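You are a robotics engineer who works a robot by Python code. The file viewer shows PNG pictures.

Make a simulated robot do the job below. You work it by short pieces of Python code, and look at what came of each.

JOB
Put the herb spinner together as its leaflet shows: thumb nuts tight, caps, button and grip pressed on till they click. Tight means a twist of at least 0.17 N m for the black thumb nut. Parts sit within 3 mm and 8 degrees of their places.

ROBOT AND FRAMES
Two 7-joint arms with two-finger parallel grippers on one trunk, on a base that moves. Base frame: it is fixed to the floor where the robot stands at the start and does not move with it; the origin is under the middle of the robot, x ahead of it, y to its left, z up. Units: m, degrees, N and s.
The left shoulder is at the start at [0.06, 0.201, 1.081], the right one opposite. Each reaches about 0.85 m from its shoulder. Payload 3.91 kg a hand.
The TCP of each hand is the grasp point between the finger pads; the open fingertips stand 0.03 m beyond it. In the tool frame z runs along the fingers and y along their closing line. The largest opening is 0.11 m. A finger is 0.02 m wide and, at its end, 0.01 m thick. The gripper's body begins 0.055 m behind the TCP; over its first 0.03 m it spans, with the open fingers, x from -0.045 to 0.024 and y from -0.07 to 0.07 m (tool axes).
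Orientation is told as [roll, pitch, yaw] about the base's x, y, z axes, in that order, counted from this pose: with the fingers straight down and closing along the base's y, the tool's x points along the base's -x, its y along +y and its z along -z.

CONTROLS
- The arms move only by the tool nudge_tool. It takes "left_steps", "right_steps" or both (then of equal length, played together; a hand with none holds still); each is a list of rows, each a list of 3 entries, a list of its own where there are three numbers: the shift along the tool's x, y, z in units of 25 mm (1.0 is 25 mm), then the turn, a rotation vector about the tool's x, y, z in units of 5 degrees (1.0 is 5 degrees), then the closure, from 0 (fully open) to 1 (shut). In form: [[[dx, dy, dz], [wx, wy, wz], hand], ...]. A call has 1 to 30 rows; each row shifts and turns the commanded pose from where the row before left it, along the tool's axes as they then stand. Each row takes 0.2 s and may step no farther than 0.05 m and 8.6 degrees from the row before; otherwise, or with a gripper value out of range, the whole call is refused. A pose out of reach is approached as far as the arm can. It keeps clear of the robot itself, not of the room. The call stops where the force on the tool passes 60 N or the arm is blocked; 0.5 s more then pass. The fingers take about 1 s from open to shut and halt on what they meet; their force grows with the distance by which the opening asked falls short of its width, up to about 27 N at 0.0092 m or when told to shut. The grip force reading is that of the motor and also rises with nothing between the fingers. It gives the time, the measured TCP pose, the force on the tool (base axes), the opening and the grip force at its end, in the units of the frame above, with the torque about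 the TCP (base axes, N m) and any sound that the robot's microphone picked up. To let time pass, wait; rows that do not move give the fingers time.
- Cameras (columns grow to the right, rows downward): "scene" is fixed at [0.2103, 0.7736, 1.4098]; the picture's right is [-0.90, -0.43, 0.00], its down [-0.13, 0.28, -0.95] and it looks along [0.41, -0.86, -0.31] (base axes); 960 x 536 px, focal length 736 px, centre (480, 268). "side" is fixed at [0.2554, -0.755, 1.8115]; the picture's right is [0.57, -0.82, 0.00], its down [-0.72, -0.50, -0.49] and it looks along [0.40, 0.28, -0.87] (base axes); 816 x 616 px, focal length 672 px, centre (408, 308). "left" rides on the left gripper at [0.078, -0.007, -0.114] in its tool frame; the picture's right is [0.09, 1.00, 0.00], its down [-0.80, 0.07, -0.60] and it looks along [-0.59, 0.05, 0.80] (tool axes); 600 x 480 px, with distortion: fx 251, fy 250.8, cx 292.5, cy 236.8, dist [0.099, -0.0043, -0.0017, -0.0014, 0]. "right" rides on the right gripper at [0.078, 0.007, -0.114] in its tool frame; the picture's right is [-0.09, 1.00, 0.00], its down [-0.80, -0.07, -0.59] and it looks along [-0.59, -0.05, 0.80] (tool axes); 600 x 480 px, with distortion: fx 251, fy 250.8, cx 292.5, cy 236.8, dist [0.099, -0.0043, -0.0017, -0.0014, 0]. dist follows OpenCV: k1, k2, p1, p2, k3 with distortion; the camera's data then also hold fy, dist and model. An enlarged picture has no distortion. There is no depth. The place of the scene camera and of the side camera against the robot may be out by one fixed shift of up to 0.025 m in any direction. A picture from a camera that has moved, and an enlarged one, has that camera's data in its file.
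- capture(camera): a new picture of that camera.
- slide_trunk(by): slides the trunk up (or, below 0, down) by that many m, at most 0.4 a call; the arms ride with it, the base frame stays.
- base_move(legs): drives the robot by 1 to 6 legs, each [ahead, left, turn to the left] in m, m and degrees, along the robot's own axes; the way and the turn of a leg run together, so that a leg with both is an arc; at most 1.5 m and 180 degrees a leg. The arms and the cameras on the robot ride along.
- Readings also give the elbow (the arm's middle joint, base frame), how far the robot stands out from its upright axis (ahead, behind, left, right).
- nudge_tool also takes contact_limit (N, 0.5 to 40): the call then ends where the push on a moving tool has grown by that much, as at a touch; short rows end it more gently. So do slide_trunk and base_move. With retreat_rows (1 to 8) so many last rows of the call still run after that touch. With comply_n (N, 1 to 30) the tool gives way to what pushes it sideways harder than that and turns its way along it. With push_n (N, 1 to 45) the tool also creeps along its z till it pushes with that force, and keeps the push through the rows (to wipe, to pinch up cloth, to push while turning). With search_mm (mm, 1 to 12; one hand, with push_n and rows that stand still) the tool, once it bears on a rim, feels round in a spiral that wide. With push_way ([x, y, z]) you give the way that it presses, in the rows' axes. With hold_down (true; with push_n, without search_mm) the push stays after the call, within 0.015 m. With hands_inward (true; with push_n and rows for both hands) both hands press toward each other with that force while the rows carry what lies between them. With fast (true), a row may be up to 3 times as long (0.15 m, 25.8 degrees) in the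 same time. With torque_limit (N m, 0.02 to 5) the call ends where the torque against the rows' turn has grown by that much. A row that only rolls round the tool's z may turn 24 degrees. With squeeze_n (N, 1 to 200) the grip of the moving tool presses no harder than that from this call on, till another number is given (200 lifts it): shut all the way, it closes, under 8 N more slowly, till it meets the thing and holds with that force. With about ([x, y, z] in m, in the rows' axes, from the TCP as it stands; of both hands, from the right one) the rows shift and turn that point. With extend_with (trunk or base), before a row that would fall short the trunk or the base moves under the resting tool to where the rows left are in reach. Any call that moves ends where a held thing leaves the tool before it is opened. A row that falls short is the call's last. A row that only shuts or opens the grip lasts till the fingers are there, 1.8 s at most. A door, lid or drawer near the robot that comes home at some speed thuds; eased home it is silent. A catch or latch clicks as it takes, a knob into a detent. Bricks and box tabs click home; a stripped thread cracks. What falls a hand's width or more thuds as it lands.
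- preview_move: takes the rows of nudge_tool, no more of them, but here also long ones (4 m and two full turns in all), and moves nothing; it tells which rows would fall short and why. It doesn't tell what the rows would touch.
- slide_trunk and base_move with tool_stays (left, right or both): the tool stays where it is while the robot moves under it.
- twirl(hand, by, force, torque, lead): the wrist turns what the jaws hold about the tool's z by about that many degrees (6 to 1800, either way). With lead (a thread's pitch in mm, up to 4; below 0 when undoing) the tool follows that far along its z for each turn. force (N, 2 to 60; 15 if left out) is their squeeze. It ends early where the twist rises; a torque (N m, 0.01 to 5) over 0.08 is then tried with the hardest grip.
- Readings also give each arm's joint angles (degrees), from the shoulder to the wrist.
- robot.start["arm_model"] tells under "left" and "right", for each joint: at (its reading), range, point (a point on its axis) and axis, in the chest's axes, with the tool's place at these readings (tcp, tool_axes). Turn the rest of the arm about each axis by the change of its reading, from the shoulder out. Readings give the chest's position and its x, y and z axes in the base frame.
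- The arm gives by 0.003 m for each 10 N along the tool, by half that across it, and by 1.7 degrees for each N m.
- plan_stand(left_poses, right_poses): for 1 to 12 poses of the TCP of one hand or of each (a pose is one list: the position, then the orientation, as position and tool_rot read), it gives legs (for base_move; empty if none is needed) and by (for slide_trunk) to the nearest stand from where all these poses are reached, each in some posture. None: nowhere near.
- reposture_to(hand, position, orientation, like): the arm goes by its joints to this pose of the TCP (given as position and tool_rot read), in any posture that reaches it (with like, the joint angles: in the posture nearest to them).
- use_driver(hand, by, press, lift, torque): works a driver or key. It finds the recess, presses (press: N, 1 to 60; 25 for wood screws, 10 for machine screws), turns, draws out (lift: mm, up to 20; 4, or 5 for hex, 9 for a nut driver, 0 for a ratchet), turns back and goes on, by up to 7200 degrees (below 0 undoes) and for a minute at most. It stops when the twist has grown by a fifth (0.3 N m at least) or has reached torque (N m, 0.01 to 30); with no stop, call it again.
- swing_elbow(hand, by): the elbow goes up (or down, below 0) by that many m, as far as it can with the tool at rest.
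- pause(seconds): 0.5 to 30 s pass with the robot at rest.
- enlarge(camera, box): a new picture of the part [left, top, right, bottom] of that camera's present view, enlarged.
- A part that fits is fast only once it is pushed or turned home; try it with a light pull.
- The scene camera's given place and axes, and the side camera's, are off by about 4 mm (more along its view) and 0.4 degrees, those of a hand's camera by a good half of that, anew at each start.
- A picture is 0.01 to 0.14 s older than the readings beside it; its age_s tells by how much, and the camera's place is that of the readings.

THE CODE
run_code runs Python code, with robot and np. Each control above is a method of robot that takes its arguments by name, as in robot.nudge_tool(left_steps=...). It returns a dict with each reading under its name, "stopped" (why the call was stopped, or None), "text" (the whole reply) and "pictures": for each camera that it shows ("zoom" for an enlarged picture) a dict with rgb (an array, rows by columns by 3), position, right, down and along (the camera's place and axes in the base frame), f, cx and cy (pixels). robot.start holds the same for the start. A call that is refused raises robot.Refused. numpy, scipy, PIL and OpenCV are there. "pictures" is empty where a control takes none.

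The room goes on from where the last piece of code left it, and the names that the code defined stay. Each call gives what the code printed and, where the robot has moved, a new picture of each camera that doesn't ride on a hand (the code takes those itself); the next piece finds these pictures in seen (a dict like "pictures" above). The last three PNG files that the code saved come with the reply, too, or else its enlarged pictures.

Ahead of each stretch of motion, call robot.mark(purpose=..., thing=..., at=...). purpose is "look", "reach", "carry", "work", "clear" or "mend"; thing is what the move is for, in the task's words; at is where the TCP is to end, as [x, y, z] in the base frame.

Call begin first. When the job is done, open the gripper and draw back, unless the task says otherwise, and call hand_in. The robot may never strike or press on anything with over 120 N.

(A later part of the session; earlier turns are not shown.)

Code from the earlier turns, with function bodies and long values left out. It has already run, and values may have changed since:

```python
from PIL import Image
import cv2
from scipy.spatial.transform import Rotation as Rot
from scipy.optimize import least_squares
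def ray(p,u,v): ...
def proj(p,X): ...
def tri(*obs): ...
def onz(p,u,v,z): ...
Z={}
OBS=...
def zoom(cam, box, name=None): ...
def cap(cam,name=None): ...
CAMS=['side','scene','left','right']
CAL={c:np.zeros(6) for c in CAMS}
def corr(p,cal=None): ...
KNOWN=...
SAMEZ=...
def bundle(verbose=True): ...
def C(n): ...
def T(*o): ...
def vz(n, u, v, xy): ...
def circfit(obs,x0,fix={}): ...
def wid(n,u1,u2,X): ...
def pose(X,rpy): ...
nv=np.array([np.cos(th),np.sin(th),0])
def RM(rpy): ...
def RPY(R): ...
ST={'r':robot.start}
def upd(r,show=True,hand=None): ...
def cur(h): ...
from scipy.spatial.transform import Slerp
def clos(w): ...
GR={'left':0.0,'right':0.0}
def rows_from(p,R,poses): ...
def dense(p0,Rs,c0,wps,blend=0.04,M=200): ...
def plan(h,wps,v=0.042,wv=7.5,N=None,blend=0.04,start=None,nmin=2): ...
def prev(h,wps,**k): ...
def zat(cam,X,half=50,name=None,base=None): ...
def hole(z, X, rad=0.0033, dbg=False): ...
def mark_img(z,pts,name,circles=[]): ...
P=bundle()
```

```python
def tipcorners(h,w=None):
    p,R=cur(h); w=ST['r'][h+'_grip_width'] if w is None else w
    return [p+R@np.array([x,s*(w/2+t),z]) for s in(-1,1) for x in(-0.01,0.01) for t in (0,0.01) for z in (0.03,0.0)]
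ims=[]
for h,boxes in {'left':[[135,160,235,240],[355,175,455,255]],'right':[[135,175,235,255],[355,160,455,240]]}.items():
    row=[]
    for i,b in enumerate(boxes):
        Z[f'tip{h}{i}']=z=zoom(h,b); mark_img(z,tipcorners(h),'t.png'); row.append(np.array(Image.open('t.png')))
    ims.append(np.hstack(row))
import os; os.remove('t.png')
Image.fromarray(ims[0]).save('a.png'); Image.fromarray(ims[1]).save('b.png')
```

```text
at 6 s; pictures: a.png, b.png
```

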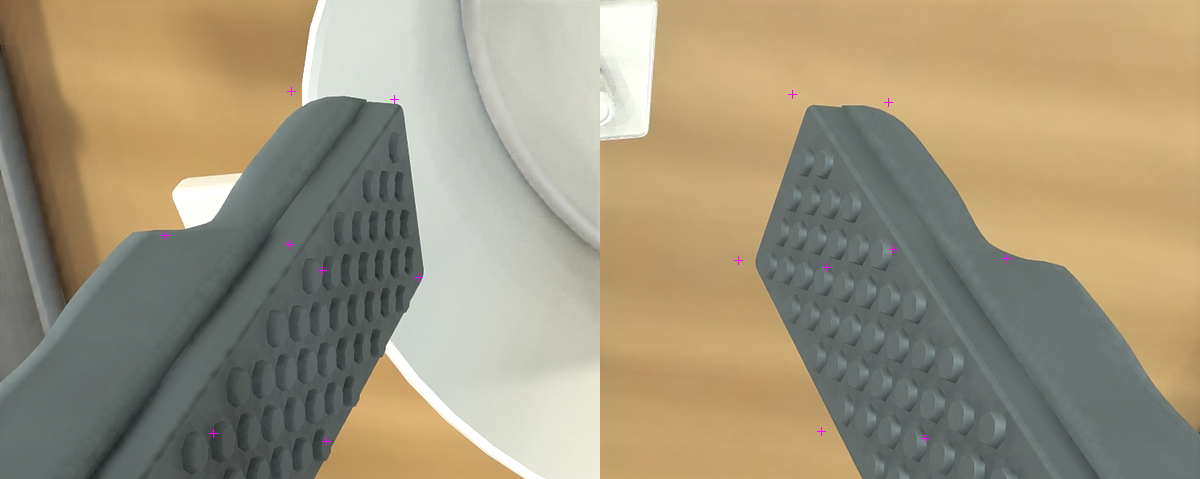

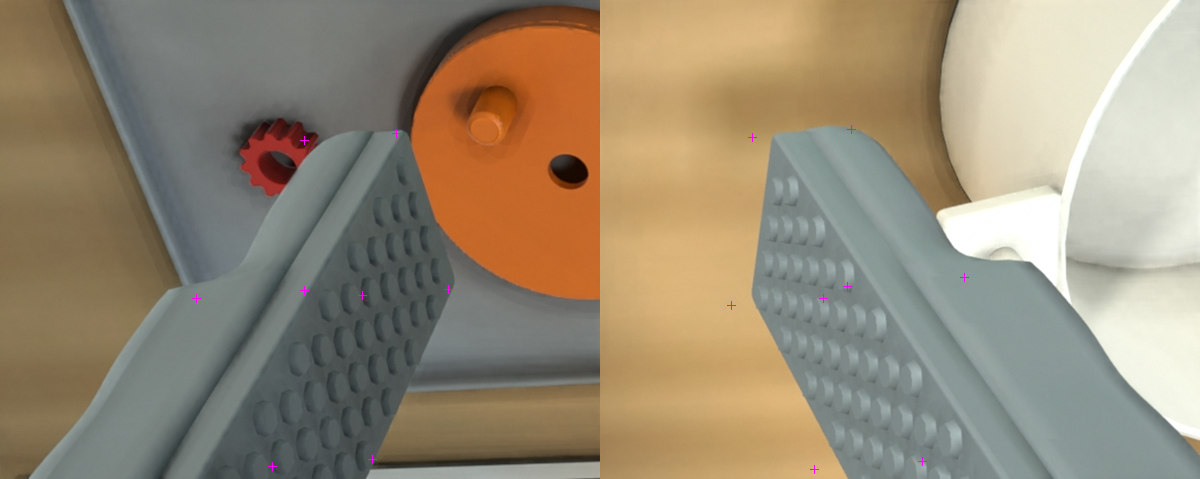

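```python
def toolpt(h,v): 
    p,R=cur(h); return p+R@np.array(v)
def toolpt_pic(z,h,v):
    # tool point in the base frame, tied to the picture's own nominal camera pose
    A=np.array([z['right'],z['down'],z['along']]).T; U,_,Vt=np.linalg.svd(A); A=U@Vt
    return np.array(z['position'])+A@MOUNT[h][1].T@(np.array(v)-MOUNT[h][0])
MOUNT={}
for h,z in (('left',Z['l1']),('right',Z['r1'])):
    p,R=cur(h); A=np.array([z['right'],z['down'],z['along']]).T; U,_,Vt=np.linalg.svd(A); A=U@Vt
    MOUNT[h]=(R.T@(z['position']-p),R.T@A); print(h,MOUNT[h])
yy=0.0553
for n,h,u,v,x,y in [('tipleft0','left',402,104,0.01,-yy),('tipleft0','left',424,272,-0.01,-yy),('tipleft1','left',208,105,0.01,yy),('tipleft1','left',155,262,-0.01,yy),
                ('tipright0','right',404,130,0.01,-yy),('tipright0','right',455,283,-0.01,-yy),('tipright1','right',174,134,0.01,yy),('tipright1','right',151,295,-0.01,yy)]:
    KNOWN.append((n,u,v,toolpt(h,[x*0.97,y,0.0297]),0.4))
P=bundle()
for k in P: print(k,P[k])
print(np.linalg.norm(P['bowlpL']-P['bowlpR']),np.linalg.norm(P['lidhL']-P['lidhR']))
```

```text
left (array([ 0.0793, -0.0075, -0.1145]), array([[ 0.086 , -0.8016, -0.5917],
       [ 0.9963,  0.0691,  0.0511],
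       [-0.0001, -0.5939,  0.8046]]))
right (array([ 0.0766,  0.0069, -0.1135]), array([[-0.0892, -0.7998, -0.5936],
       [ 0.996 , -0.0721, -0.0525],
       [-0.0008, -0.5959,  0.803 ]]))
brass l0a [-0.3  -0.74]
teal1 l0a [-0.28 -0.75]
teal3 l0a [-0.02 -0.8 ]
teal3 l1b [0.26 1.08]
blue1 r0a [0.36 1.11]
purple r0a [-0.38  1.14]
nut2 l0a [-0.21 -0.8 ]
nut2 l1b [0.44 1.11]
known c_fl [-0.42  0.58]
known c_fl [-0.03  1.05]
known c_fr [ 0.09 -1.09]
known s_fl [-0.51 -0.72]
known tipleft0 [-0.1   0.01]
known tipleft0 [0.   0.52]
known tipleft1 [ 0.13 -0.57]
known tipleft1 [ 0.08 -0.12]
known tipright0 [0.1  0.05]
known tipright0 [-0.03  0.01]
known tipright1 [-0.31 -0.07]
known tipright1 [-0.16  0.25]
cost 60.61462464716912 shift [0.0034 0.0038 0.0071]
side [3.4 7.  9.4] [-0.06 -0.35  0.22]
scene [3.7 0.9 5.2] [-0.38 -0.15  0.32]
left [-0.3  2.4  5.6] [ 0.24 -0.45  0.09]
right [-1.2 -2.2 -3.1] [-0.03  0.26 -0.01]
brass [ 0.5261 -0.445   0.8566]
teal1 [ 0.5729 -0.4578  0.869 ]
teal2 [ 0.6187 -0.5614  0.8692]
teal3 [ 0.7126 -0.5654  0.8694]
nut1 [ 0.4989 -0.4898  0.8589]
gear1 [ 0.5419 -0.5115  0.8587]
gear2 [ 0.4796 -0.6054  0.8588]
gear3 [ 0.4703 -0.6786  0.8588]
blue1 [ 0.6321 -0.5161  0.861 ]
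blue2 [ 0.4572 -0.7612  0.8615]
purple [ 0.643  -0.4685  0.8755]
sun [ 0.6027 -0.7665  0.8595]
crank [ 0.6294 -0.6719  0.8644]
crankpin [ 0.5995 -0.6824  0.8839]
spring [ 0.4694 -0.533   0.8613]
lidc [ 0.9608 -0.4238  0.865 ]
lidhL [ 0.9821 -0.3177  0.865 ]
lidhR [ 0.9392 -0.5299  0.8649]
studA [ 0.9406 -0.3637  0.8966]
studB [ 1.0227 -0.4363  0.8966]
studC [ 0.9188 -0.4713  0.8964]
post [ 0.886  -0.4089  0.8897]
pinA [ 0.9326 -0.418   0.8759]
pinB [ 0.9795 -0.4021  0.8759]
pinC [ 0.9696 -0.451   0.8758]
disctop [ 1.0012 -0.2197  0.8932]
bowlpL [ 0.6814 -0.1278  0.9615]
bowlpR [ 0.6779 -0.3445  0.9613]
nut2 [ 0.7288 -0.5213  0.8592]
nut3 [ 0.5067 -0.7593  0.859 ]
green [ 0.6833 -0.4845  0.8591]
bpin [ 0.679  -0.2354  0.871 ]
0.21682184804895424 0.21644934429779483
at 6 s; pictures: none, as the robot has not moved
```

```python
def go(h,wps,show=True,v=0.042,wv=7.5,N=None,blend=0.04,hold=0,nmin=2,start=None,**kw):
    rows,poses=plan(h,wps,v=v,wv=wv,N=N,blend=blend,nmin=nmin,start=start)
    rows+=[[[0,0,0],[0,0,0],rows[-1][2]]]*hold
    assert len(rows)<=30,len(rows)
    r=robot.nudge_tool(**{h+'_steps':rows},**kw); GR[h]=rows[-1][2]
    upd(r,show,h)
    if show: print('rows',len(rows),'err mm',np.round((np.array(r[h+'_position'])-poses[-1][0])*1000,1),'deg',np.round(np.degrees(Rot.from_matrix(cur(h)[1]@poses[-1][1].T).as_rotvec()),2))
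    return r
def V(*a): return np.array(a,float)
def xy(X,z): return V(X[0],X[1],z)
b=P['brass']
robot.mark(purpose="reach",thing="brass bush",at=[float(b[0]),float(b[1]),0.879])
r=go('right',[(xy(b,0.97),[0,0,77.5],clos(0.034)),(xy(b,0.912),None)])
print(r['text'])
Z['r2']=cap('right'); Z['r2a']=zat('right',b,70,base=Z['r2']); mark_img(Z['r2a'],list(P.values())+tipcorners('right'),'a.png'); Image.fromarray(Z['r2']['rgb']).save('b.png')
print(hole(Z['r2a'],b),proj(C('r2a'),b))
```

```text
right pos [0.528, -0.4444, 0.9131] rot [-0.1, 0.0, 77.5] F [0.0, 0.5, -0.8] M [-0.05, -0.01, 0.0] w 0.0345 gf 0.0
t 11.1 stopped: None {"right joints allow a turn about the tool's z of": [330.0, -110.0], 'stops so far': 1}
rows 16 err mm [1.9 0.6 1.1] deg [-0.02 -0.1  -0.  ]
time: 11.1
left_position: [0.613, -0.1889, 1.1243]
left_tool_rot: [0.1, 0.2, -11.1]
left_ft_force: [0.0, -0.4, -1.1]
left_moment: [-0.02, 0.01, -0.01]
left_grip_width: 0.1098
left_grip_force: 0.1
left_joint angles: [-44.8, 28.9, -0.4, 88.4, -14.4, 77.4, 49.4]
left_elbow: [0.4623, 0.0761, 1.3969]
right_position: [0.528, -0.4444, 0.9131]
right_tool_rot: [-0.1, 0.0, 77.5]
right_ft_force: [0.0, 0.5, -0.8]
right_moment: [-0.05, -0.01, 0.0]
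right_grip_width: 0.0345
right_grip_force: 0.0
right_joint angles: [26.2, 18.5, 11.1, 125.2, -39.4, 37.6, -72.6]
right_elbow: [0.3352, -0.4591, 1.3679]
right joints allow a turn about the tool's z of: [330.0, -110.0]
trunk travel left (down, up): [-0.525, 0.065]
robot x, y, heading: [0.2503, -0.0831, -11.2]
stands out: [0.429, 0.287, 0.298, 0.426]
chest position: [0.2517, -0.0803, 1.0796]
chest axes: [[0.9812, -0.1927, -0.0015], [0.1927, 0.9812, 0.0009], [0.0013, -0.0011, 1.0]]
stops so far: 1
(286.8339460784314, 223.85140931372547, np.float64(3.2039543256122367)) [301.4706 237.7615]
at 11 s; pictures: scene, side, a.png, b.png
```

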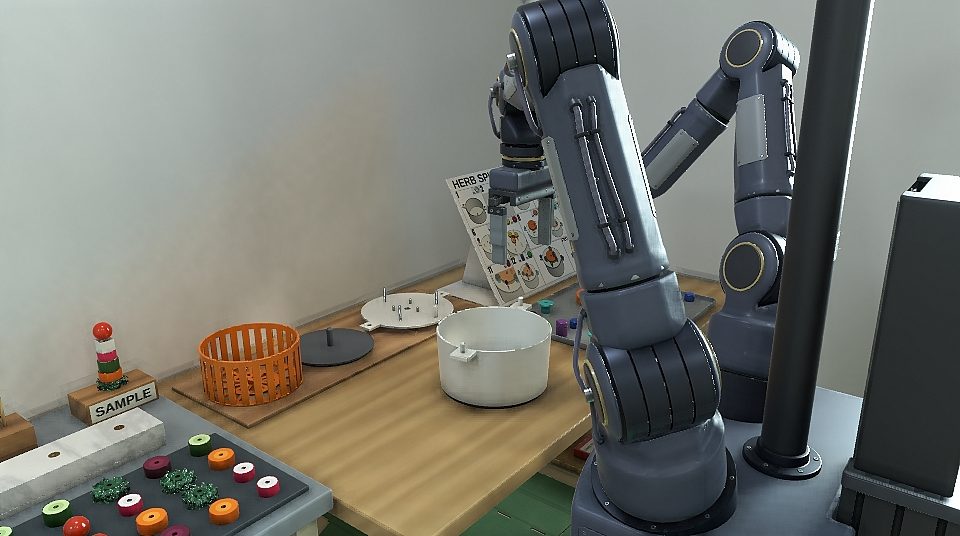

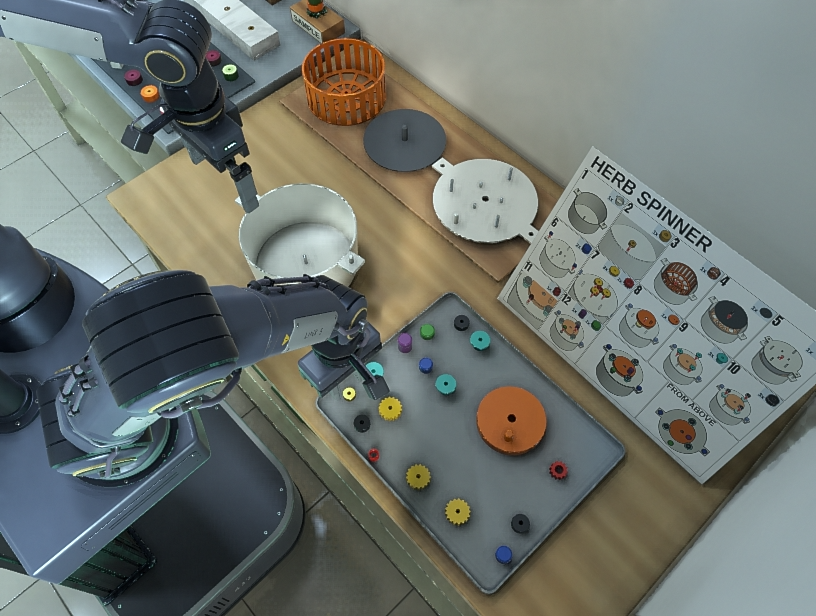

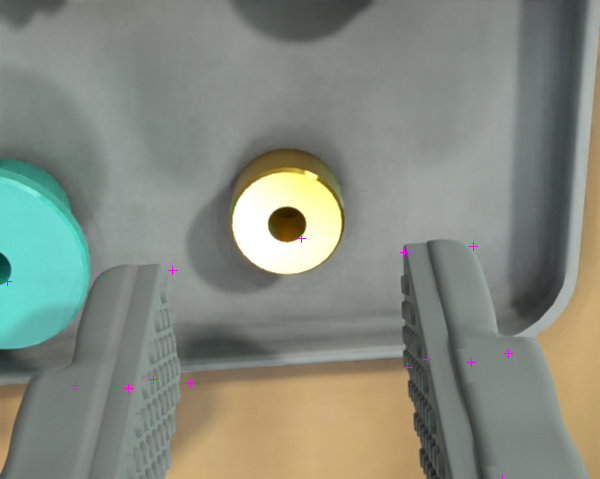

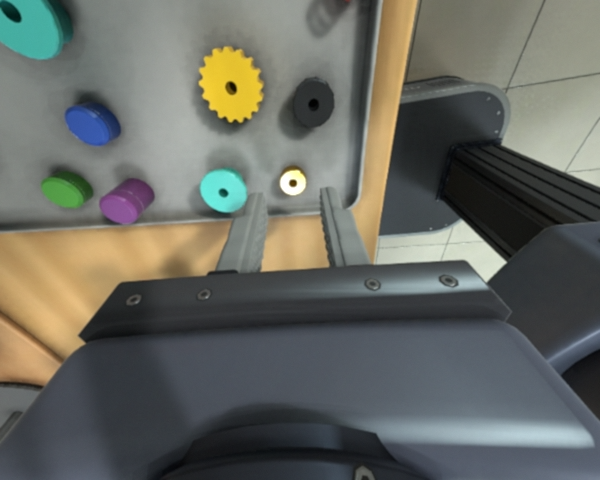

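```python
Z['l2']=cap('left')
for n in ('l1','l2'): print(n,Z[n]['position'],Z[n]['right'],Z[n]['along'])
def mount(h,z,r):
    p=np.array(r[h+'_position']); R=RM(r[h+'_tool_rot']); A=np.array([z['right'],z['down'],z['along']]).T
    return np.round(R.T@(z['position']-p),4),(R.T@A).T.ravel()
print(mount('left',Z['l0'],robot.start)); print(mount('left',Z['l2'],ST['r']))
print(mount('right',Z['r0'],robot.start)); print(mount('right',Z['r2'],ST['r']))
r=robot.capture(camera='right'); print(r['text']); print(r['pictures']['right']['position'],Z['r2']['position'])
print(repr(r['right_position']),repr(r['right_tool_rot']))
for k in ['brass','teal1','teal2','gear1','nut1']:
    z=zat('right',P[k],50,base=Z['r2']); h=hole(z,P[k]); 
    if h: print(k,np.round((onz(corr(z),h[0],h[1],P[k][2])-P[k])*1000,1)); Z['r2'+k]=z; OBS[k].append(('r2'+k,h[0],h[1]))
```

```text
l1 [ 0.5343 -0.1813  1.239 ] [0.1075 0.9942 0.0022] [ 0.5879 -0.0618 -0.8065]
l2 [ 0.5341 -0.1813  1.2391] [0.1075 0.9942 0.0022] [ 0.5881 -0.0618 -0.8064]
(array([ 0.0774, -0.0063, -0.1147]), array([ 0.0875,  0.9962,  0.0009, -0.8003,  0.0708, -0.5955, -0.5933,  0.0513,  0.8034]))
(array([ 0.0793, -0.0075, -0.1145]), array([ 0.0859,  0.9963, -0.0002, -0.8015,  0.0691, -0.594 , -0.5918,  0.0512,  0.8044]))
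(array([ 0.077 ,  0.0067, -0.1136]), array([-0.0899,  0.996 ,  0.0014, -0.8006, -0.0713, -0.5949, -0.5924, -0.0546,  0.8038]))
(array([ 0.0784,  0.0059, -0.1144]), array([-0.0874,  0.9961, -0.0014, -0.8009, -0.0712, -0.5947, -0.5924, -0.0508,  0.804 ]))
taken
[ 0.5051 -0.5196  1.0275] [ 0.5051 -0.5196  1.0275]
Traceback (most recent call last):
  File "code23", line 10, in <module>
    print(repr(r['right_position']),repr(r['right_tool_rot']))
               ~^^^^^^^^^^^^^^^^^^
KeyError: 'right_position'
at 11 s; pictures: none, as the robot has not moved
```

```python
def nominal(h):
    s=1 if h=='left' else -1
    Rz=Rot.from_euler('z',-5*s,degrees=True).as_matrix(); a=np.radians(36.48)
    A=np.array([[0,1,0],[-np.cos(a),0,-np.sin(a)],[-np.sin(a),0,np.cos(a)]]).T
    return Rz@V(0.0783,0,-0.1143),Rz@A
NOM={h:nominal(h) for h in('left','right')}
def orth(z):
    A=np.array([z['right'],z['down'],z['along']]).T; U,_,Vt=np.linalg.svd(A); return U@Vt
def tool_from_cam(z):
    m,M=NOM[z['cam']]; R=orth(z)@M.T; return np.array(z['position'])-R@m,R
def restkey(z): return (z['cam'],)+tuple(np.round(z['position'],4))
REST={}; DREST={}
def reg(z,r=None):
    if z['cam'] in('left','right') and restkey(z) not in REST:
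        h=z['cam']; r=ST['r'] if r is None else r
        p1,R1=tool_from_cam(z); p2=np.array(r[h+'_position']); R2=RM(r[h+'_tool_rot'])
        if np.linalg.norm(p1-p2)>0.005: p2,R2=p1,R1
        REST[restkey(z)]=((p1+p2)/2,Rot.from_matrix([R1,R2]).mean().as_matrix())
    return z
reg(Z['l0'],robot.start); reg(Z['r0'],robot.start)
reg(Z['l1'],{'left_position':[0.6132,-0.1889,1.1242],'left_tool_rot':[0.1,0.2,-11.1]}); reg(Z['r1'],{'right_position':[0.5026,-0.5109,1.1965],'right_tool_rot':[0.1,0.2,-11.2]})
reg(Z['r2']); reg(Z['l2'])
def toolof(z,dr=None):
    p,R=REST[restkey(z)]; d=(DREST if dr is None else dr).get(restkey(z))
    if d is not None: p=p+d[:3]; R=Rot.from_rotvec(d[3:]).as_matrix()@R
    return p,R
def corr(p,cal=None,dr=None,tool=None):
    cal=CAL if cal is None else cal
    c=p['cam']; v=cal[c]; q=dict(p)
    if c in('side','scene'):
        A=orth(p); q['position']=np.array(p['position'])+v[:3]
    else:
        tp,tR=toolof(p,dr) if tool is None else tool; m,M=NOM[c]; A=tR@M; q['position']=tp+tR@m+A@v[:3]
    q['right'],q['down'],q['along']=(A@Rot.from_rotvec(v[3:]).as_matrix()).T
    return q
def intool(z): return corr(z,tool=(np.zeros(3),np.eye(3)))
def zoom(cam, box, name=None):
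    z=robot.enlarge(camera=cam, box=[int(b) for b in box])["pictures"]["zoom"]; z['cam']=cam; reg(z)
    if name: Image.fromarray(z["rgb"]).save(name)
    return z
def cap(cam,name=None):
    p=robot.capture(camera=cam)["pictures"][cam]; p['cam']=cam; reg(p)
    if name: Image.fromarray(p["rgb"]).save(name)
    return p
KNOWN=[('c_fl',428.5,328.5,('l0',V(0,-0.0553,0.03)),0.6),('c_fl',312,497,('l0',V(0,0.065,0.03)),1.0),('c_fr',343,487,('r0',V(0,0.065,0.03)),1.0),('s_fl',509,470,('r0',V(0,-0.065,0.03)),1.0)]
for n,h,u,v,x,y in [('tipleft0','left',402,104,0.01,-yy),('tipleft0','left',424,272,-0.01,-yy),('tipleft1','left',208,105,0.01,yy),('tipleft1','left',155,262,-0.01,yy),
                ('tipright0','right',404,130,0.01,-yy),('tipright0','right',455,283,-0.01,-yy),('tipright1','right',174,134,0.01,yy),('tipright1','right',151,295,-0.01,yy)]:
    KNOWN.append((n,u,v,(n,V(x*0.97,y,0.0297)),0.3))
def bundle(verbose=True,thr=0.6):
    names=[k for k in OBS if len(OBS[k])>=2]
    used=set(o[0] for k in names for o in OBS[k])|set(k[0] for k in KNOWN)|set(k[3][0] for k in KNOWN)
    rk=sorted(set(restkey(Z[n]) for n in used if Z[n]['cam'] in('left','right')))
    X0=np.concatenate([np.zeros(3)]+[CAL[c] for c in CAMS]+[DREST.get(k,np.zeros(6)) for k in rk]+[tri(*[(corr(Z[o[0]]),o[1],o[2]) for o in OBS[k]])[0] for k in names])
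    b=27+6*len(rk)
    def unpack(x):
        return x[:3],{c:x[3+6*i:9+6*i] for i,c in enumerate(CAMS)},{k:x[27+6*i:33+6*i] for i,k in enumerate(rk)},{k:x[b+3*i:b+3+3*i] for i,k in enumerate(names)}
    byimg={}
    for k in names:
        for o in OBS[k]: byimg.setdefault(o[0],[]).append((k,o[1],o[2],o[3] if len(o)>3 else 0.3))
    def res(x,rep=False):
        sh,cal,dr,P=unpack(x); r=list(sh/0.015)
        for c in CAMS:
            if c in('side','scene'): r+=list((cal[c][:3]-sh)/0.004)+list(cal[c][3:]/np.radians(0.35))
            else: r+=list(cal[c][:3]/0.0025)+list(cal[c][3:]/np.radians(0.25))
        for k in rk: r+=list(dr[k][:3]/0.0005)+list(dr[k][3:]/np.radians(0.1))
        Cq={n:corr(Z[n],cal,dr) for n in used}
        for n,L in byimg.items():
            q=Cq[n]; X=np.array([P[l[0]] for l in L]); dist=np.linalg.norm(X-q['position'],axis=1)
            e=(np.atleast_2d(proj(q,X))-np.array([l[1:3] for l in L]))*dist[:,None]/q['f']*1000
            r+=list((e/np.array([l[3] for l in L])[:,None]).ravel())
            if rep:
                for l,ee in zip(L,e):
                    if np.abs(ee).max()>thr: print(l[0],n,np.round(ee,2))
        for n,u,v,(m,t),s in KNOWN:
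            tp,tR=toolof(Z[m],dr); X=tp+tR@t
            q=Cq[n]; dist=np.linalg.norm(X-q['position'])
            e=(proj(q,X)-[u,v])*dist/q['f']*1000; r+=list(e/s)
            if rep and np.abs(e).max()>thr: print('known',n,np.round(e,2))
        for g in SAMEZ:
            g=[k for k in g if k in P]
            if len(g)<2: continue
            z=np.array([P[k][2] for k in g]); r+=list((z-z.mean())/0.0002)
        return np.array(r)
    s=least_squares(res,X0,x_scale=0.001,loss='soft_l1',f_scale=2,max_nfev=25)
    sh,cal,dr,P=unpack(s.x)
    for c in CAMS: CAL[c]=cal[c].copy()
    for k in rk: DREST[k]=dr[k].copy()
    if verbose:
        res(s.x,True); print('cost',s.cost,'shift',sh)
        for c in CAMS: print(c,np.round(cal[c][:3]*1000,1),np.round(np.degrees(cal[c][3:]),2))
        for k in rk: print(k[0],np.array(k[1:]),np.round(dr[k][:3]*1000,1),np.round(np.degrees(dr[k][3:]),2))
    return P
for k in ['brass','teal1','gear1','nut1']:
    z=zat('right',P[k],50,base=Z['r2']); h=hole(z,P[k])
    if h: print(k,np.round(h,1),np.round((onz(corr(z),h[0],h[1],P[k][2])-P[k])*1000,1)); Z['r2'+k]=z; OBS[k].append(('r2'+k,h[0],h[1],0.15))
OBS['teal2'].append(('r2',11,11,0.6))
import time; t0=time.time(); P=bundle(); print(time.time()-t0)
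for k in P: print(k,P[k])
print(np.linalg.norm(P['bowlpL']-P['bowlpR']),np.linalg.norm(P['lidhL']-P['lidhR']))
```

```text
brass [281.5 219.3   3.3] [ 1.3 -3.   0. ]
teal1 [275.5 219.8   3.3] [ 1.  -2.9  0. ]
gear1 [275.  211.2   3.4] [ 1.5 -2.4  0. ]
nut1 [274.  212.1   3.5] [ 1.7 -2.7  0. ]
blue1 c_tray [0.37 0.71]
purple c_tray [0.63 0.22]
blue1 r0a [0.34 0.7 ]
purple r0a [-0.48  0.68]
known c_fr [ 0.18 -0.96]
known s_fl [-0.67 -0.14]
cost 51.05785687357412 shift [0.0027 0.0057 0.0091]
side [ 3.4  7.6 11.7] [-0.12 -0.23  0.16]
scene [2.1 4.3 7.2] [-0.47 -0.25  0.28]
left [-1.9  0.8  4.2] [ 0.02 -0.13 -0.03]
right [-0.6 -1.3 -1.4] [-0.06  0.11  0.07]
left [ 0.2982 -0.0434  1.2387] [ 0.1 -0.  -0. ] [-0.01  0.03 -0.04]
left [ 0.5343 -0.1813  1.239 ] [0.1 0.2 0.2] [ 0.02 -0.02  0.01]
right [ 0.2538 -0.3681  1.3104] [-0.2 -0.  -0.2] [ 0.01 -0.01 -0.02]
right [ 0.4292 -0.4895  1.3103] [ 0.3  0.1 -0.3] [-0.   -0.04  0.03]
right [ 0.5051 -0.5196  1.0275] [-0.3 -0.2  0.3] [-0.03  0.01  0.01]
21.54769468307495
brass [ 0.5276 -0.4458  0.8546]
teal1 [ 0.5746 -0.4586  0.8669]
teal2 [ 0.6211 -0.5625  0.8669]
teal3 [ 0.7154 -0.5664  0.867 ]
nut1 [ 0.5005 -0.4905  0.8567]
gear1 [ 0.5438 -0.5122  0.8566]
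gear2 [ 0.4812 -0.6064  0.8566]
gear3 [ 0.4718 -0.6799  0.8567]
blue1 [ 0.6341 -0.517   0.8587]
blue2 [ 0.4588 -0.763   0.8591]
purple [ 0.6449 -0.4693  0.8734]
sun [ 0.605  -0.7685  0.857 ]
crank [ 0.6316 -0.6734  0.862 ]
crankpin [ 0.6016 -0.6838  0.8816]
spring [ 0.4708 -0.5338  0.8593]
lidc [ 0.9646 -0.4242  0.8624]
lidhL [ 0.9858 -0.3177  0.8624]
lidhR [ 0.9429 -0.5306  0.8624]
studA [ 0.9441 -0.3638  0.8943]
studB [ 1.0267 -0.4366  0.8942]
studC [ 0.9223 -0.4717  0.8941]
post [ 0.8892 -0.4092  0.8873]
pinA [ 0.9361 -0.4183  0.8734]
pinB [ 0.9833 -0.4023  0.8734]
pinC [ 0.9734 -0.4514  0.8733]
disctop [ 1.0048 -0.2193  0.8908]
bowlpL [ 0.6829 -0.1269  0.9598]
bowlpR [ 0.68   -0.3446  0.9597]
nut2 [ 0.7316 -0.5222  0.8568]
nut3 [ 0.5083 -0.7611  0.8567]
green [ 0.6855 -0.4853  0.8568]
bpin [ 0.6814 -0.2351  0.8679]
0.21772179179739673 0.2172323708268553
at 11 s; pictures: 080_zoom.png, 081_zoom.png, 082_zoom.png
```

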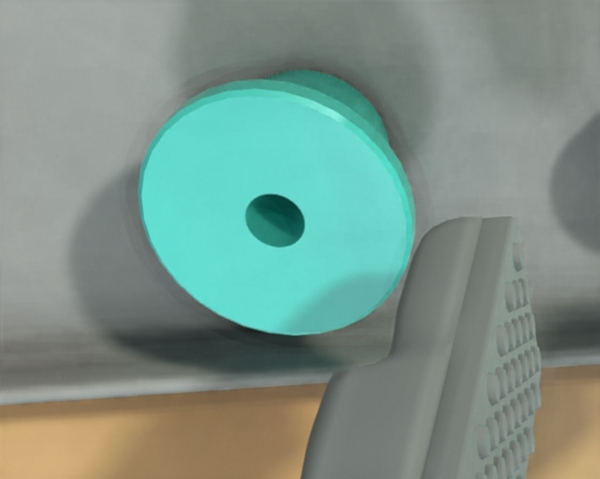

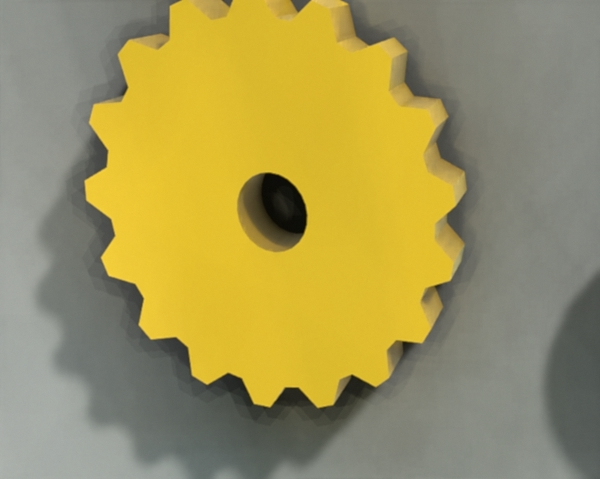

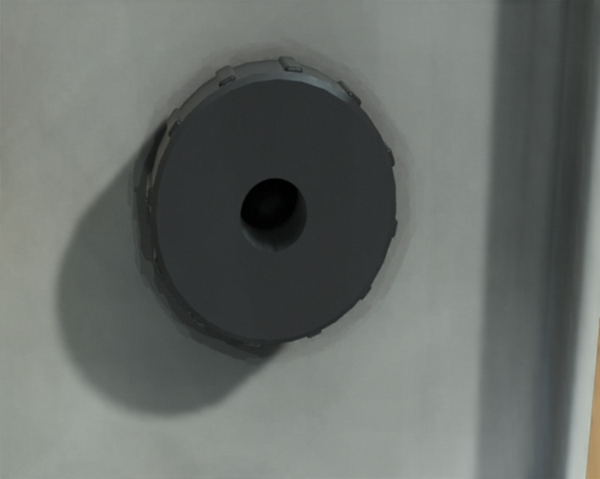

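```python
def est(h): return toolof(cap(h))
def grip(h,w=0.0,show=True,**kw):
    c=clos(w); r=robot.nudge_tool(**{h+'_steps':[[[0,0,0],[0,0,0],c]]},**kw); GR[h]=c; return upd(r,show,h)
def mv(h,wps,**k): return go(h,wps,start=est(h),**k)
b=P['brass']
r=mv('right',[(xy(b,0.8768),[0,0,77.5])],v=0.015)
r=grip('right')
z=cap('right'); p,R=toolof(z); print(p)
Z['g_brass']=z=zat('right',p+R@V(0,0,0.022),50,'a.png',base=z)
h=hole(z,p+R@V(0,0,0.022)); print(h)
def planeT(z,u,v,zt):
    o,d=ray(intool(z),u,v); return o+d*(zt-o[2])/d[2]
zt=p[2]-b[2]; print(zt,planeT(z,h[0],h[1],zt))
```

```text
right pos [0.526, -0.4458, 0.8767] rot [0.0, 0.0, 77.5] F [0.0, 0.4, 0.6] M [0.02, -0.01, 0.01] w 0.0345 gf 0.0
t 12.4 stopped: None {"right joints allow a turn about the tool's z of": [330.0, -120.0], 'stops so far': 1}
rows 5 err mm [-1.6 -0.  -0.1] deg [-0. -0.  0.]
right pos [0.5263, -0.4459, 0.8769] rot [0.0, -0.1, 77.5] F [0.0, -0.6, 0.0] M [0.02, -0.02, 0.0] w 0.0183 gf 27.1
t 13.4 stopped: None {'left_mean force': [-0.19, -0.06, -0.05], 'right_mean force': [-0.06, -0.02, 0.1], "right joints allow a turn about the tool's z of": [330.0, -120.0], 'stops so far': 1}
[ 0.527  -0.4459  0.8764]
(311.14218194521504, 223.5916815650494, np.float64(5.296518767774658))
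0.021807920102124623 [0.0016 0.0013 0.0218]
at 13 s; pictures: scene, side, a.png
```

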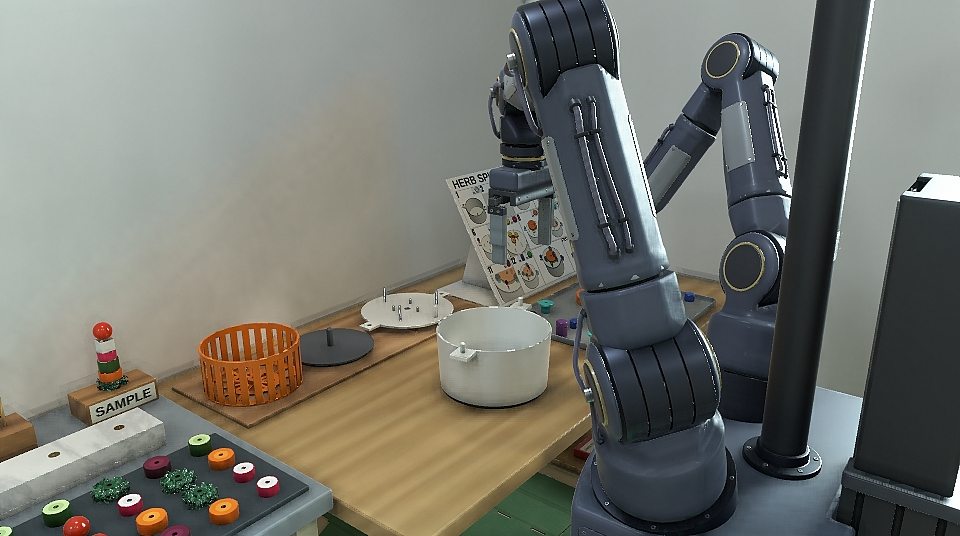

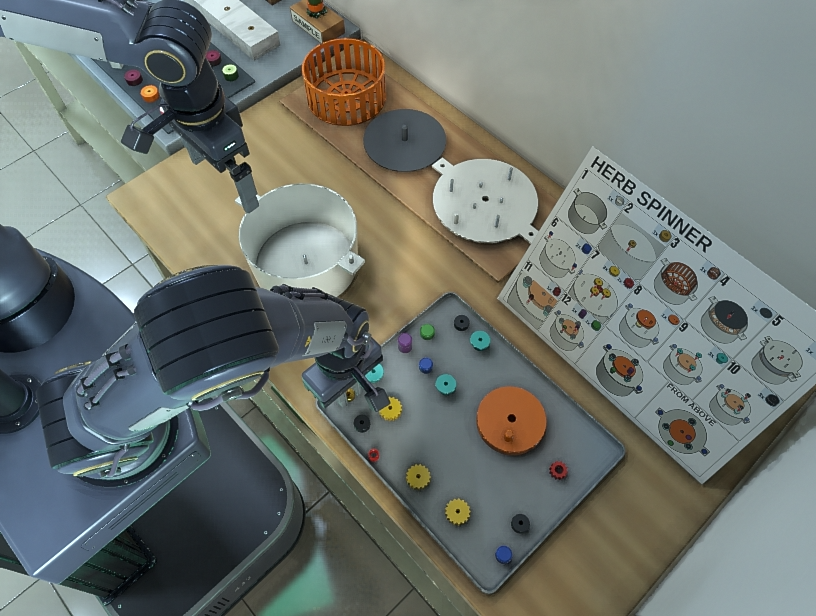

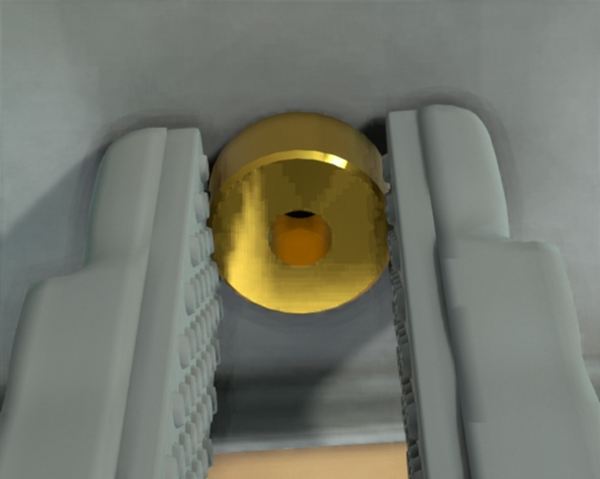

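```python
print(planeT(Z['g_brass'],301,239,0.0218))
bo=circfit([('s_bask',[(108,165),(290,35),(448,148),(275,271)]),('c_bask',[(29,265),(389,222),(255,171),(180,313)])],[1.0,-0.05,0.93,0.08])[0]; print(bo)
g=xy(bo,0)-0.0777*nv
robot.mark(purpose="reach",thing="basket",at=[float(g[0]),float(g[1]),0.943])
r=mv('left',[(xy(g-0.02*nv,1.03),[0,0,-102.6],clos(0.026)),(xy(g,0.972),None)])
z=Z['l3']=cap('left','a.png'); print(toolof(z)[0]); print(r['left_joint angles'],r['chest position'])
Z['l3a']=zat('left',xy(g,0.9247),70,base=z); mark_img(Z['l3a'],[],'b.png',[(bo[:3],0.08),(bo[:3],0.0757)])
Z['l3b']=zat('left',xy(bo,0.87),110,base=z); mark_img(Z['l3b'],[xy(bo,0.859)],'c.png',[(bo[:3],0.08),(bo[:3],0.0757)])
```

```text
[-0.0002  0.0001  0.0218]
[ 1.0382 -0.0528  0.9248  0.0796]
left pos [0.9631, -0.0349, 0.9732] rot [0.1, 0.2, -102.4] F [0.4, -0.1, -0.3] M [-0.02, 0.0, 0.03] w 0.0255 gf 0.0
t 18.1 stopped: None {"left joints allow a turn about the tool's z of": [90.0, -260.0], 'stops so far': 1}
rows 16 err mm [0.7 1.  1.2] deg [ 0.17 -0.14  0.2 ]
[ 0.9631 -0.0349  0.9729]
[-2.9, 70.6, 9.4, 24.6, -29.1, 87.5, -83.2] [0.2536, -0.0805, 1.0816]
at 18 s; pictures: scene, side, a.png, b.png, c.png
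```

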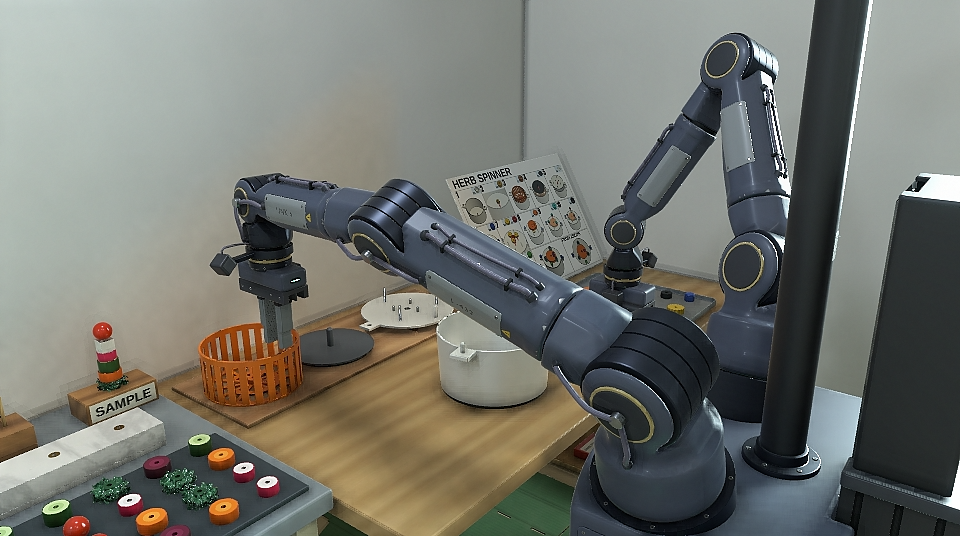

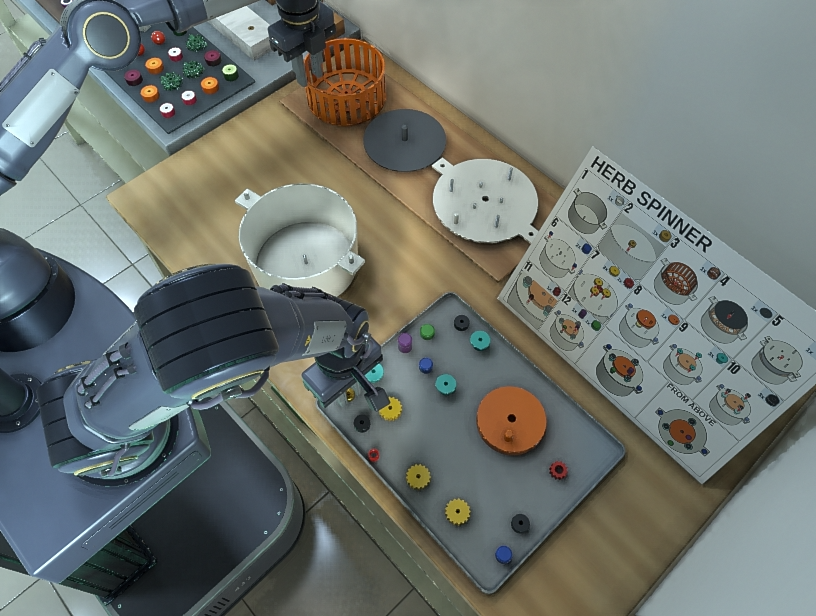

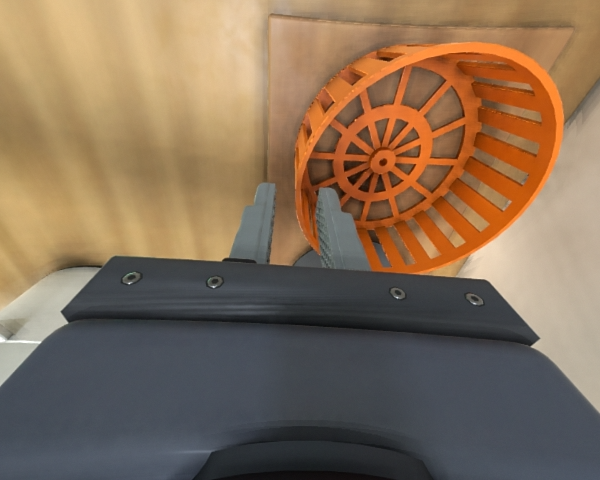

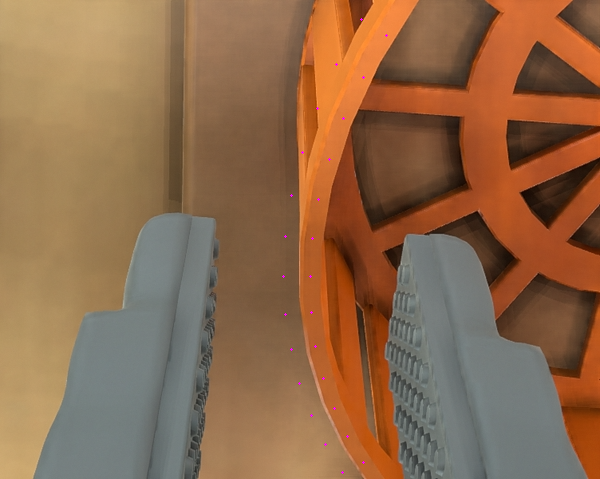

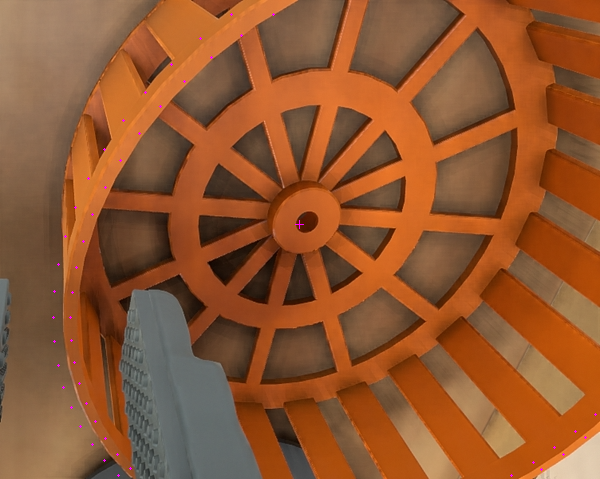

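```python
zz=zat('left',xy(bo,0.859),50,base=Z['l3']); Z['l3c']=zz; h=hole(zz,xy(bo,0.859)+0.002*nv); print(h)
OBS['hub']=[('s_hub',415.5,373),('l3c',h[0],h[1])]; print(T(*OBS['hub']))
bp=P['bpin']; p,R=est('right')
robot.mark(purpose="carry",thing="brass bush",at=[float(bp[0]),float(bp[1]),0.877])
r=mv('right',[(xy(p,1.015),None,None,0.07),(xy(bp,1.015),None,None,0.05),(xy(bp,0.931),None)])
z=Z['r3']=cap('right','a.png'); p,R=toolof(z); print(p)
Z['r3a']=zat('right',bp,50,base=z); mark_img(Z['r3a'],[bp,xy(bp,0.845),p+R@V(0,0,0.0218)],'b.png')
```

```text
(321.67313072841296, 232.9207911239749, np.float64(3.540636329743678))
(array([ 1.04  , -0.0522,  0.8588]), [0.9123882834677045, 0.9123882834674929])
right pos [0.6826, -0.2336, 0.9308] rot [0.0, 0.0, 77.5] F [0.1, -0.1, -0.3] M [-0.02, -0.03, 0.02] w 0.0183 gf 26.7
t 21.2 stopped: None {"right joints allow a turn about the tool's z of": [290.0, -150.0], 'stops so far': 1}
rows 13 err mm [ 1.2  1.5 -0.2] deg [0.02 0.05 0.03]
[ 0.6832 -0.2337  0.9306]
at 21 s; pictures: scene, side, a.png, b.png
```

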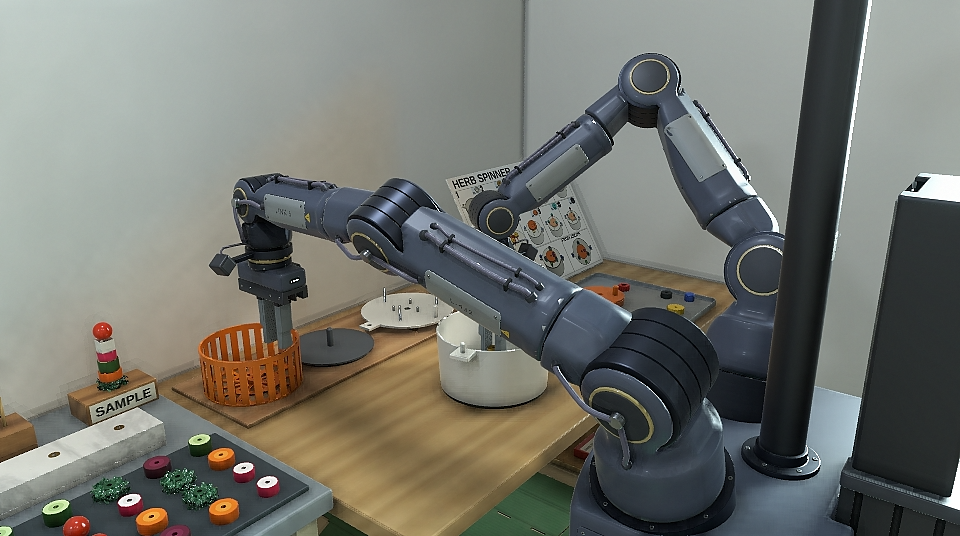

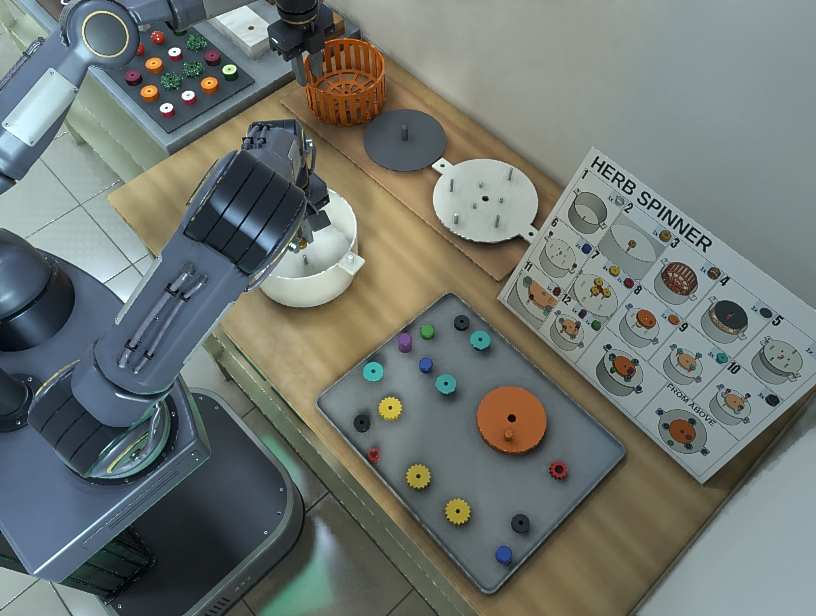

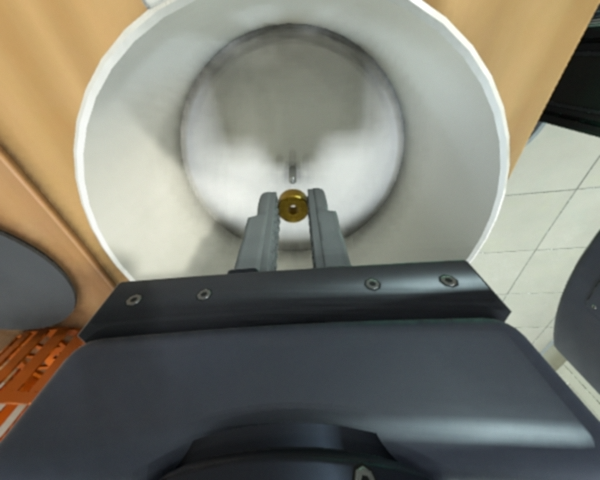

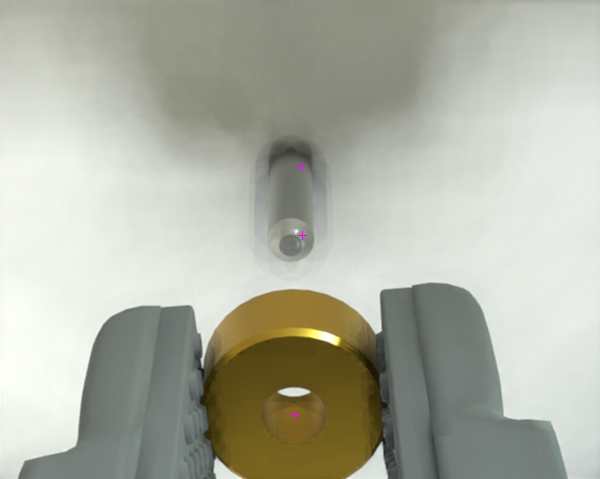

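```python
Z['s3']=zoom('side',[240,205,376,307]); p,R=toolof(Z['r3'])
X=onz(C('r3a'),290.5,245,0.869); X2=onz(C('r3a'),291,172,0.845); print(X,X2,'brass',p+R@planeT(Z['r3a'],294,416,0.0218))
mark_img(Z['s3'],[X,X2,p+R@V(0,0,0.0218)],'a.png')
im=Image.open('a.png').crop((300,150,500,400)).resize((800,1000),Image.LANCZOS); im.save('a.png')
print(circfit([('r3',[(74,160),(110,32),(509,150),(470,50),(480,255),(100,245)])],[0.68,-0.235,0.944,0.095]))
```

```text
[ 0.6831 -0.2348  0.869 ] [ 0.683  -0.2347  0.845 ] brass [ 0.6832 -0.2336  0.9088]
(array([ 0.6597, -0.3103,  1.0452,  0.    ]), array([-0., -0., -0., -0., -0., -0.]))
at 21 s; pictures: a.png
```

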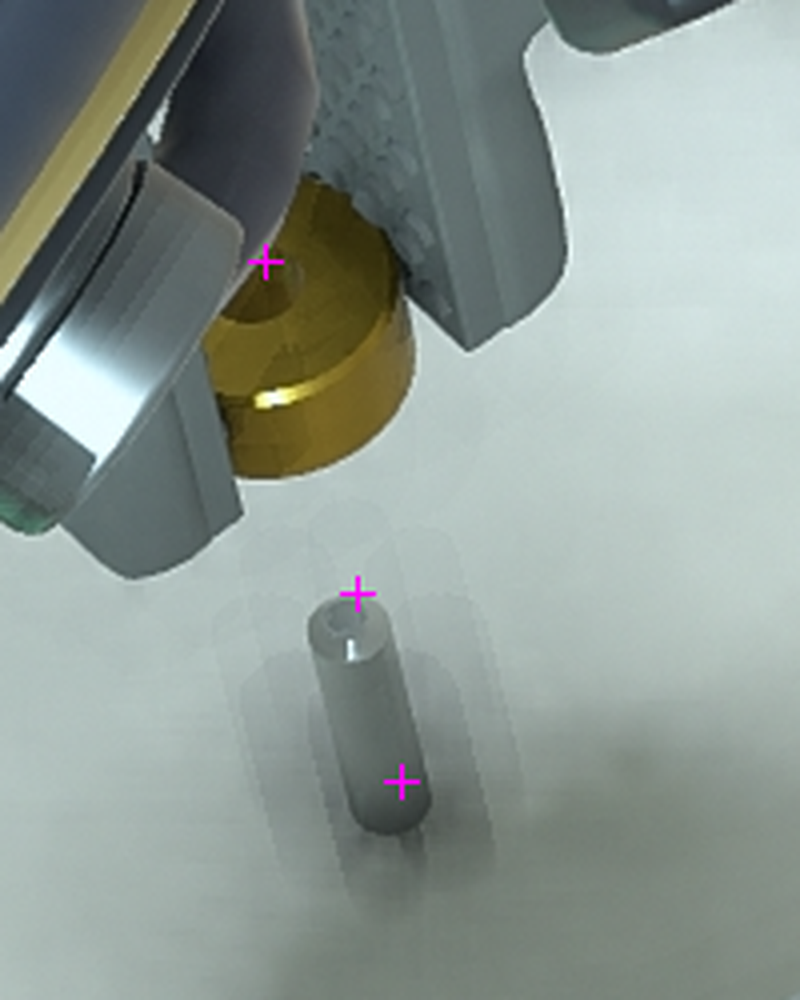

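```python
OBS['bpin']=[('s3',300+345/4-0.4,150+620/4-0.4,0.2),('r3a',290.5,245,0.15),('l1c',109.5,215,0.5),('r1d',321,273,0.5)]
p,R=toolof(Z['r3']); d=V(0.6831,-0.2348,0)-V(0.6832,-0.2336,0); tgt=p+d
r=mv('right',[(xy(tgt,0.908),None,None,0.003),(xy(tgt,0.8755),None)],v=0.006,contact_limit=4)
print(r['text'])
z=cap('right'); p,R=toolof(z); print(p); zat('right',p+R@V(0,0,0.022),50,'a.png',base=z);
```

```text
right pos [0.6817, -0.2352, 0.8767] rot [-0.2, -0.2, 77.4] F [1.8, 1.1, 0.0] M [0.04, -0.07, 0.01] w 0.0183 gf 26.9
t 24.0 stopped: None {"right joints allow a turn about the tool's z of": [290.0, -150.0], 'stops so far': 1}
rows 12 err mm [-1.4 -0.3  1.2] deg [ 0.14 -0.25 -0.08]
time: 24.0
left_position: [0.9643, -0.0331, 0.9719]
left_tool_rot: [0.1, 0.2, -102.4]
left_ft_force: [-0.7, 0.3, -0.2]
left_moment: [0.0, 0.01, -0.01]
left_grip_width: 0.0255
left_grip_force: 0.0
left_joint angles: [-2.8, 70.3, 9.4, 25.1, -29.1, 87.3, -83.1]
left_elbow: [0.6667, 0.0689, 1.1949]
right_position: [0.6817, -0.2352, 0.8767]
right_tool_rot: [-0.2, -0.2, 77.4]
right_ft_force: [1.8, 1.1, 0.0]
right_moment: [0.04, -0.07, 0.01]
right_grip_width: 0.0183
right_grip_force: 26.9
right_joint angles: [-5.0, 49.3, 17.0, 101.9, -46.6, 46.7, -34.1]
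right_elbow: [0.5111, -0.3907, 1.2955]
right joints allow a turn about the tool's z of: [290.0, -150.0]
trunk travel left (down, up): [-0.525, 0.065]
robot x, y, heading: [0.2503, -0.0831, -11.2]
stands out: [0.747, 0.287, 0.295, 0.326]
chest position: [0.2552, -0.0798, 1.0808]
chest axes: [[0.9813, -0.1927, -0.003], [0.1927, 0.9813, -0.0003], [0.003, -0.0003, 1.0]]
stops so far: 1
[ 0.6821 -0.2358  0.8765]
at 24 s; pictures: scene, side, a.png
```

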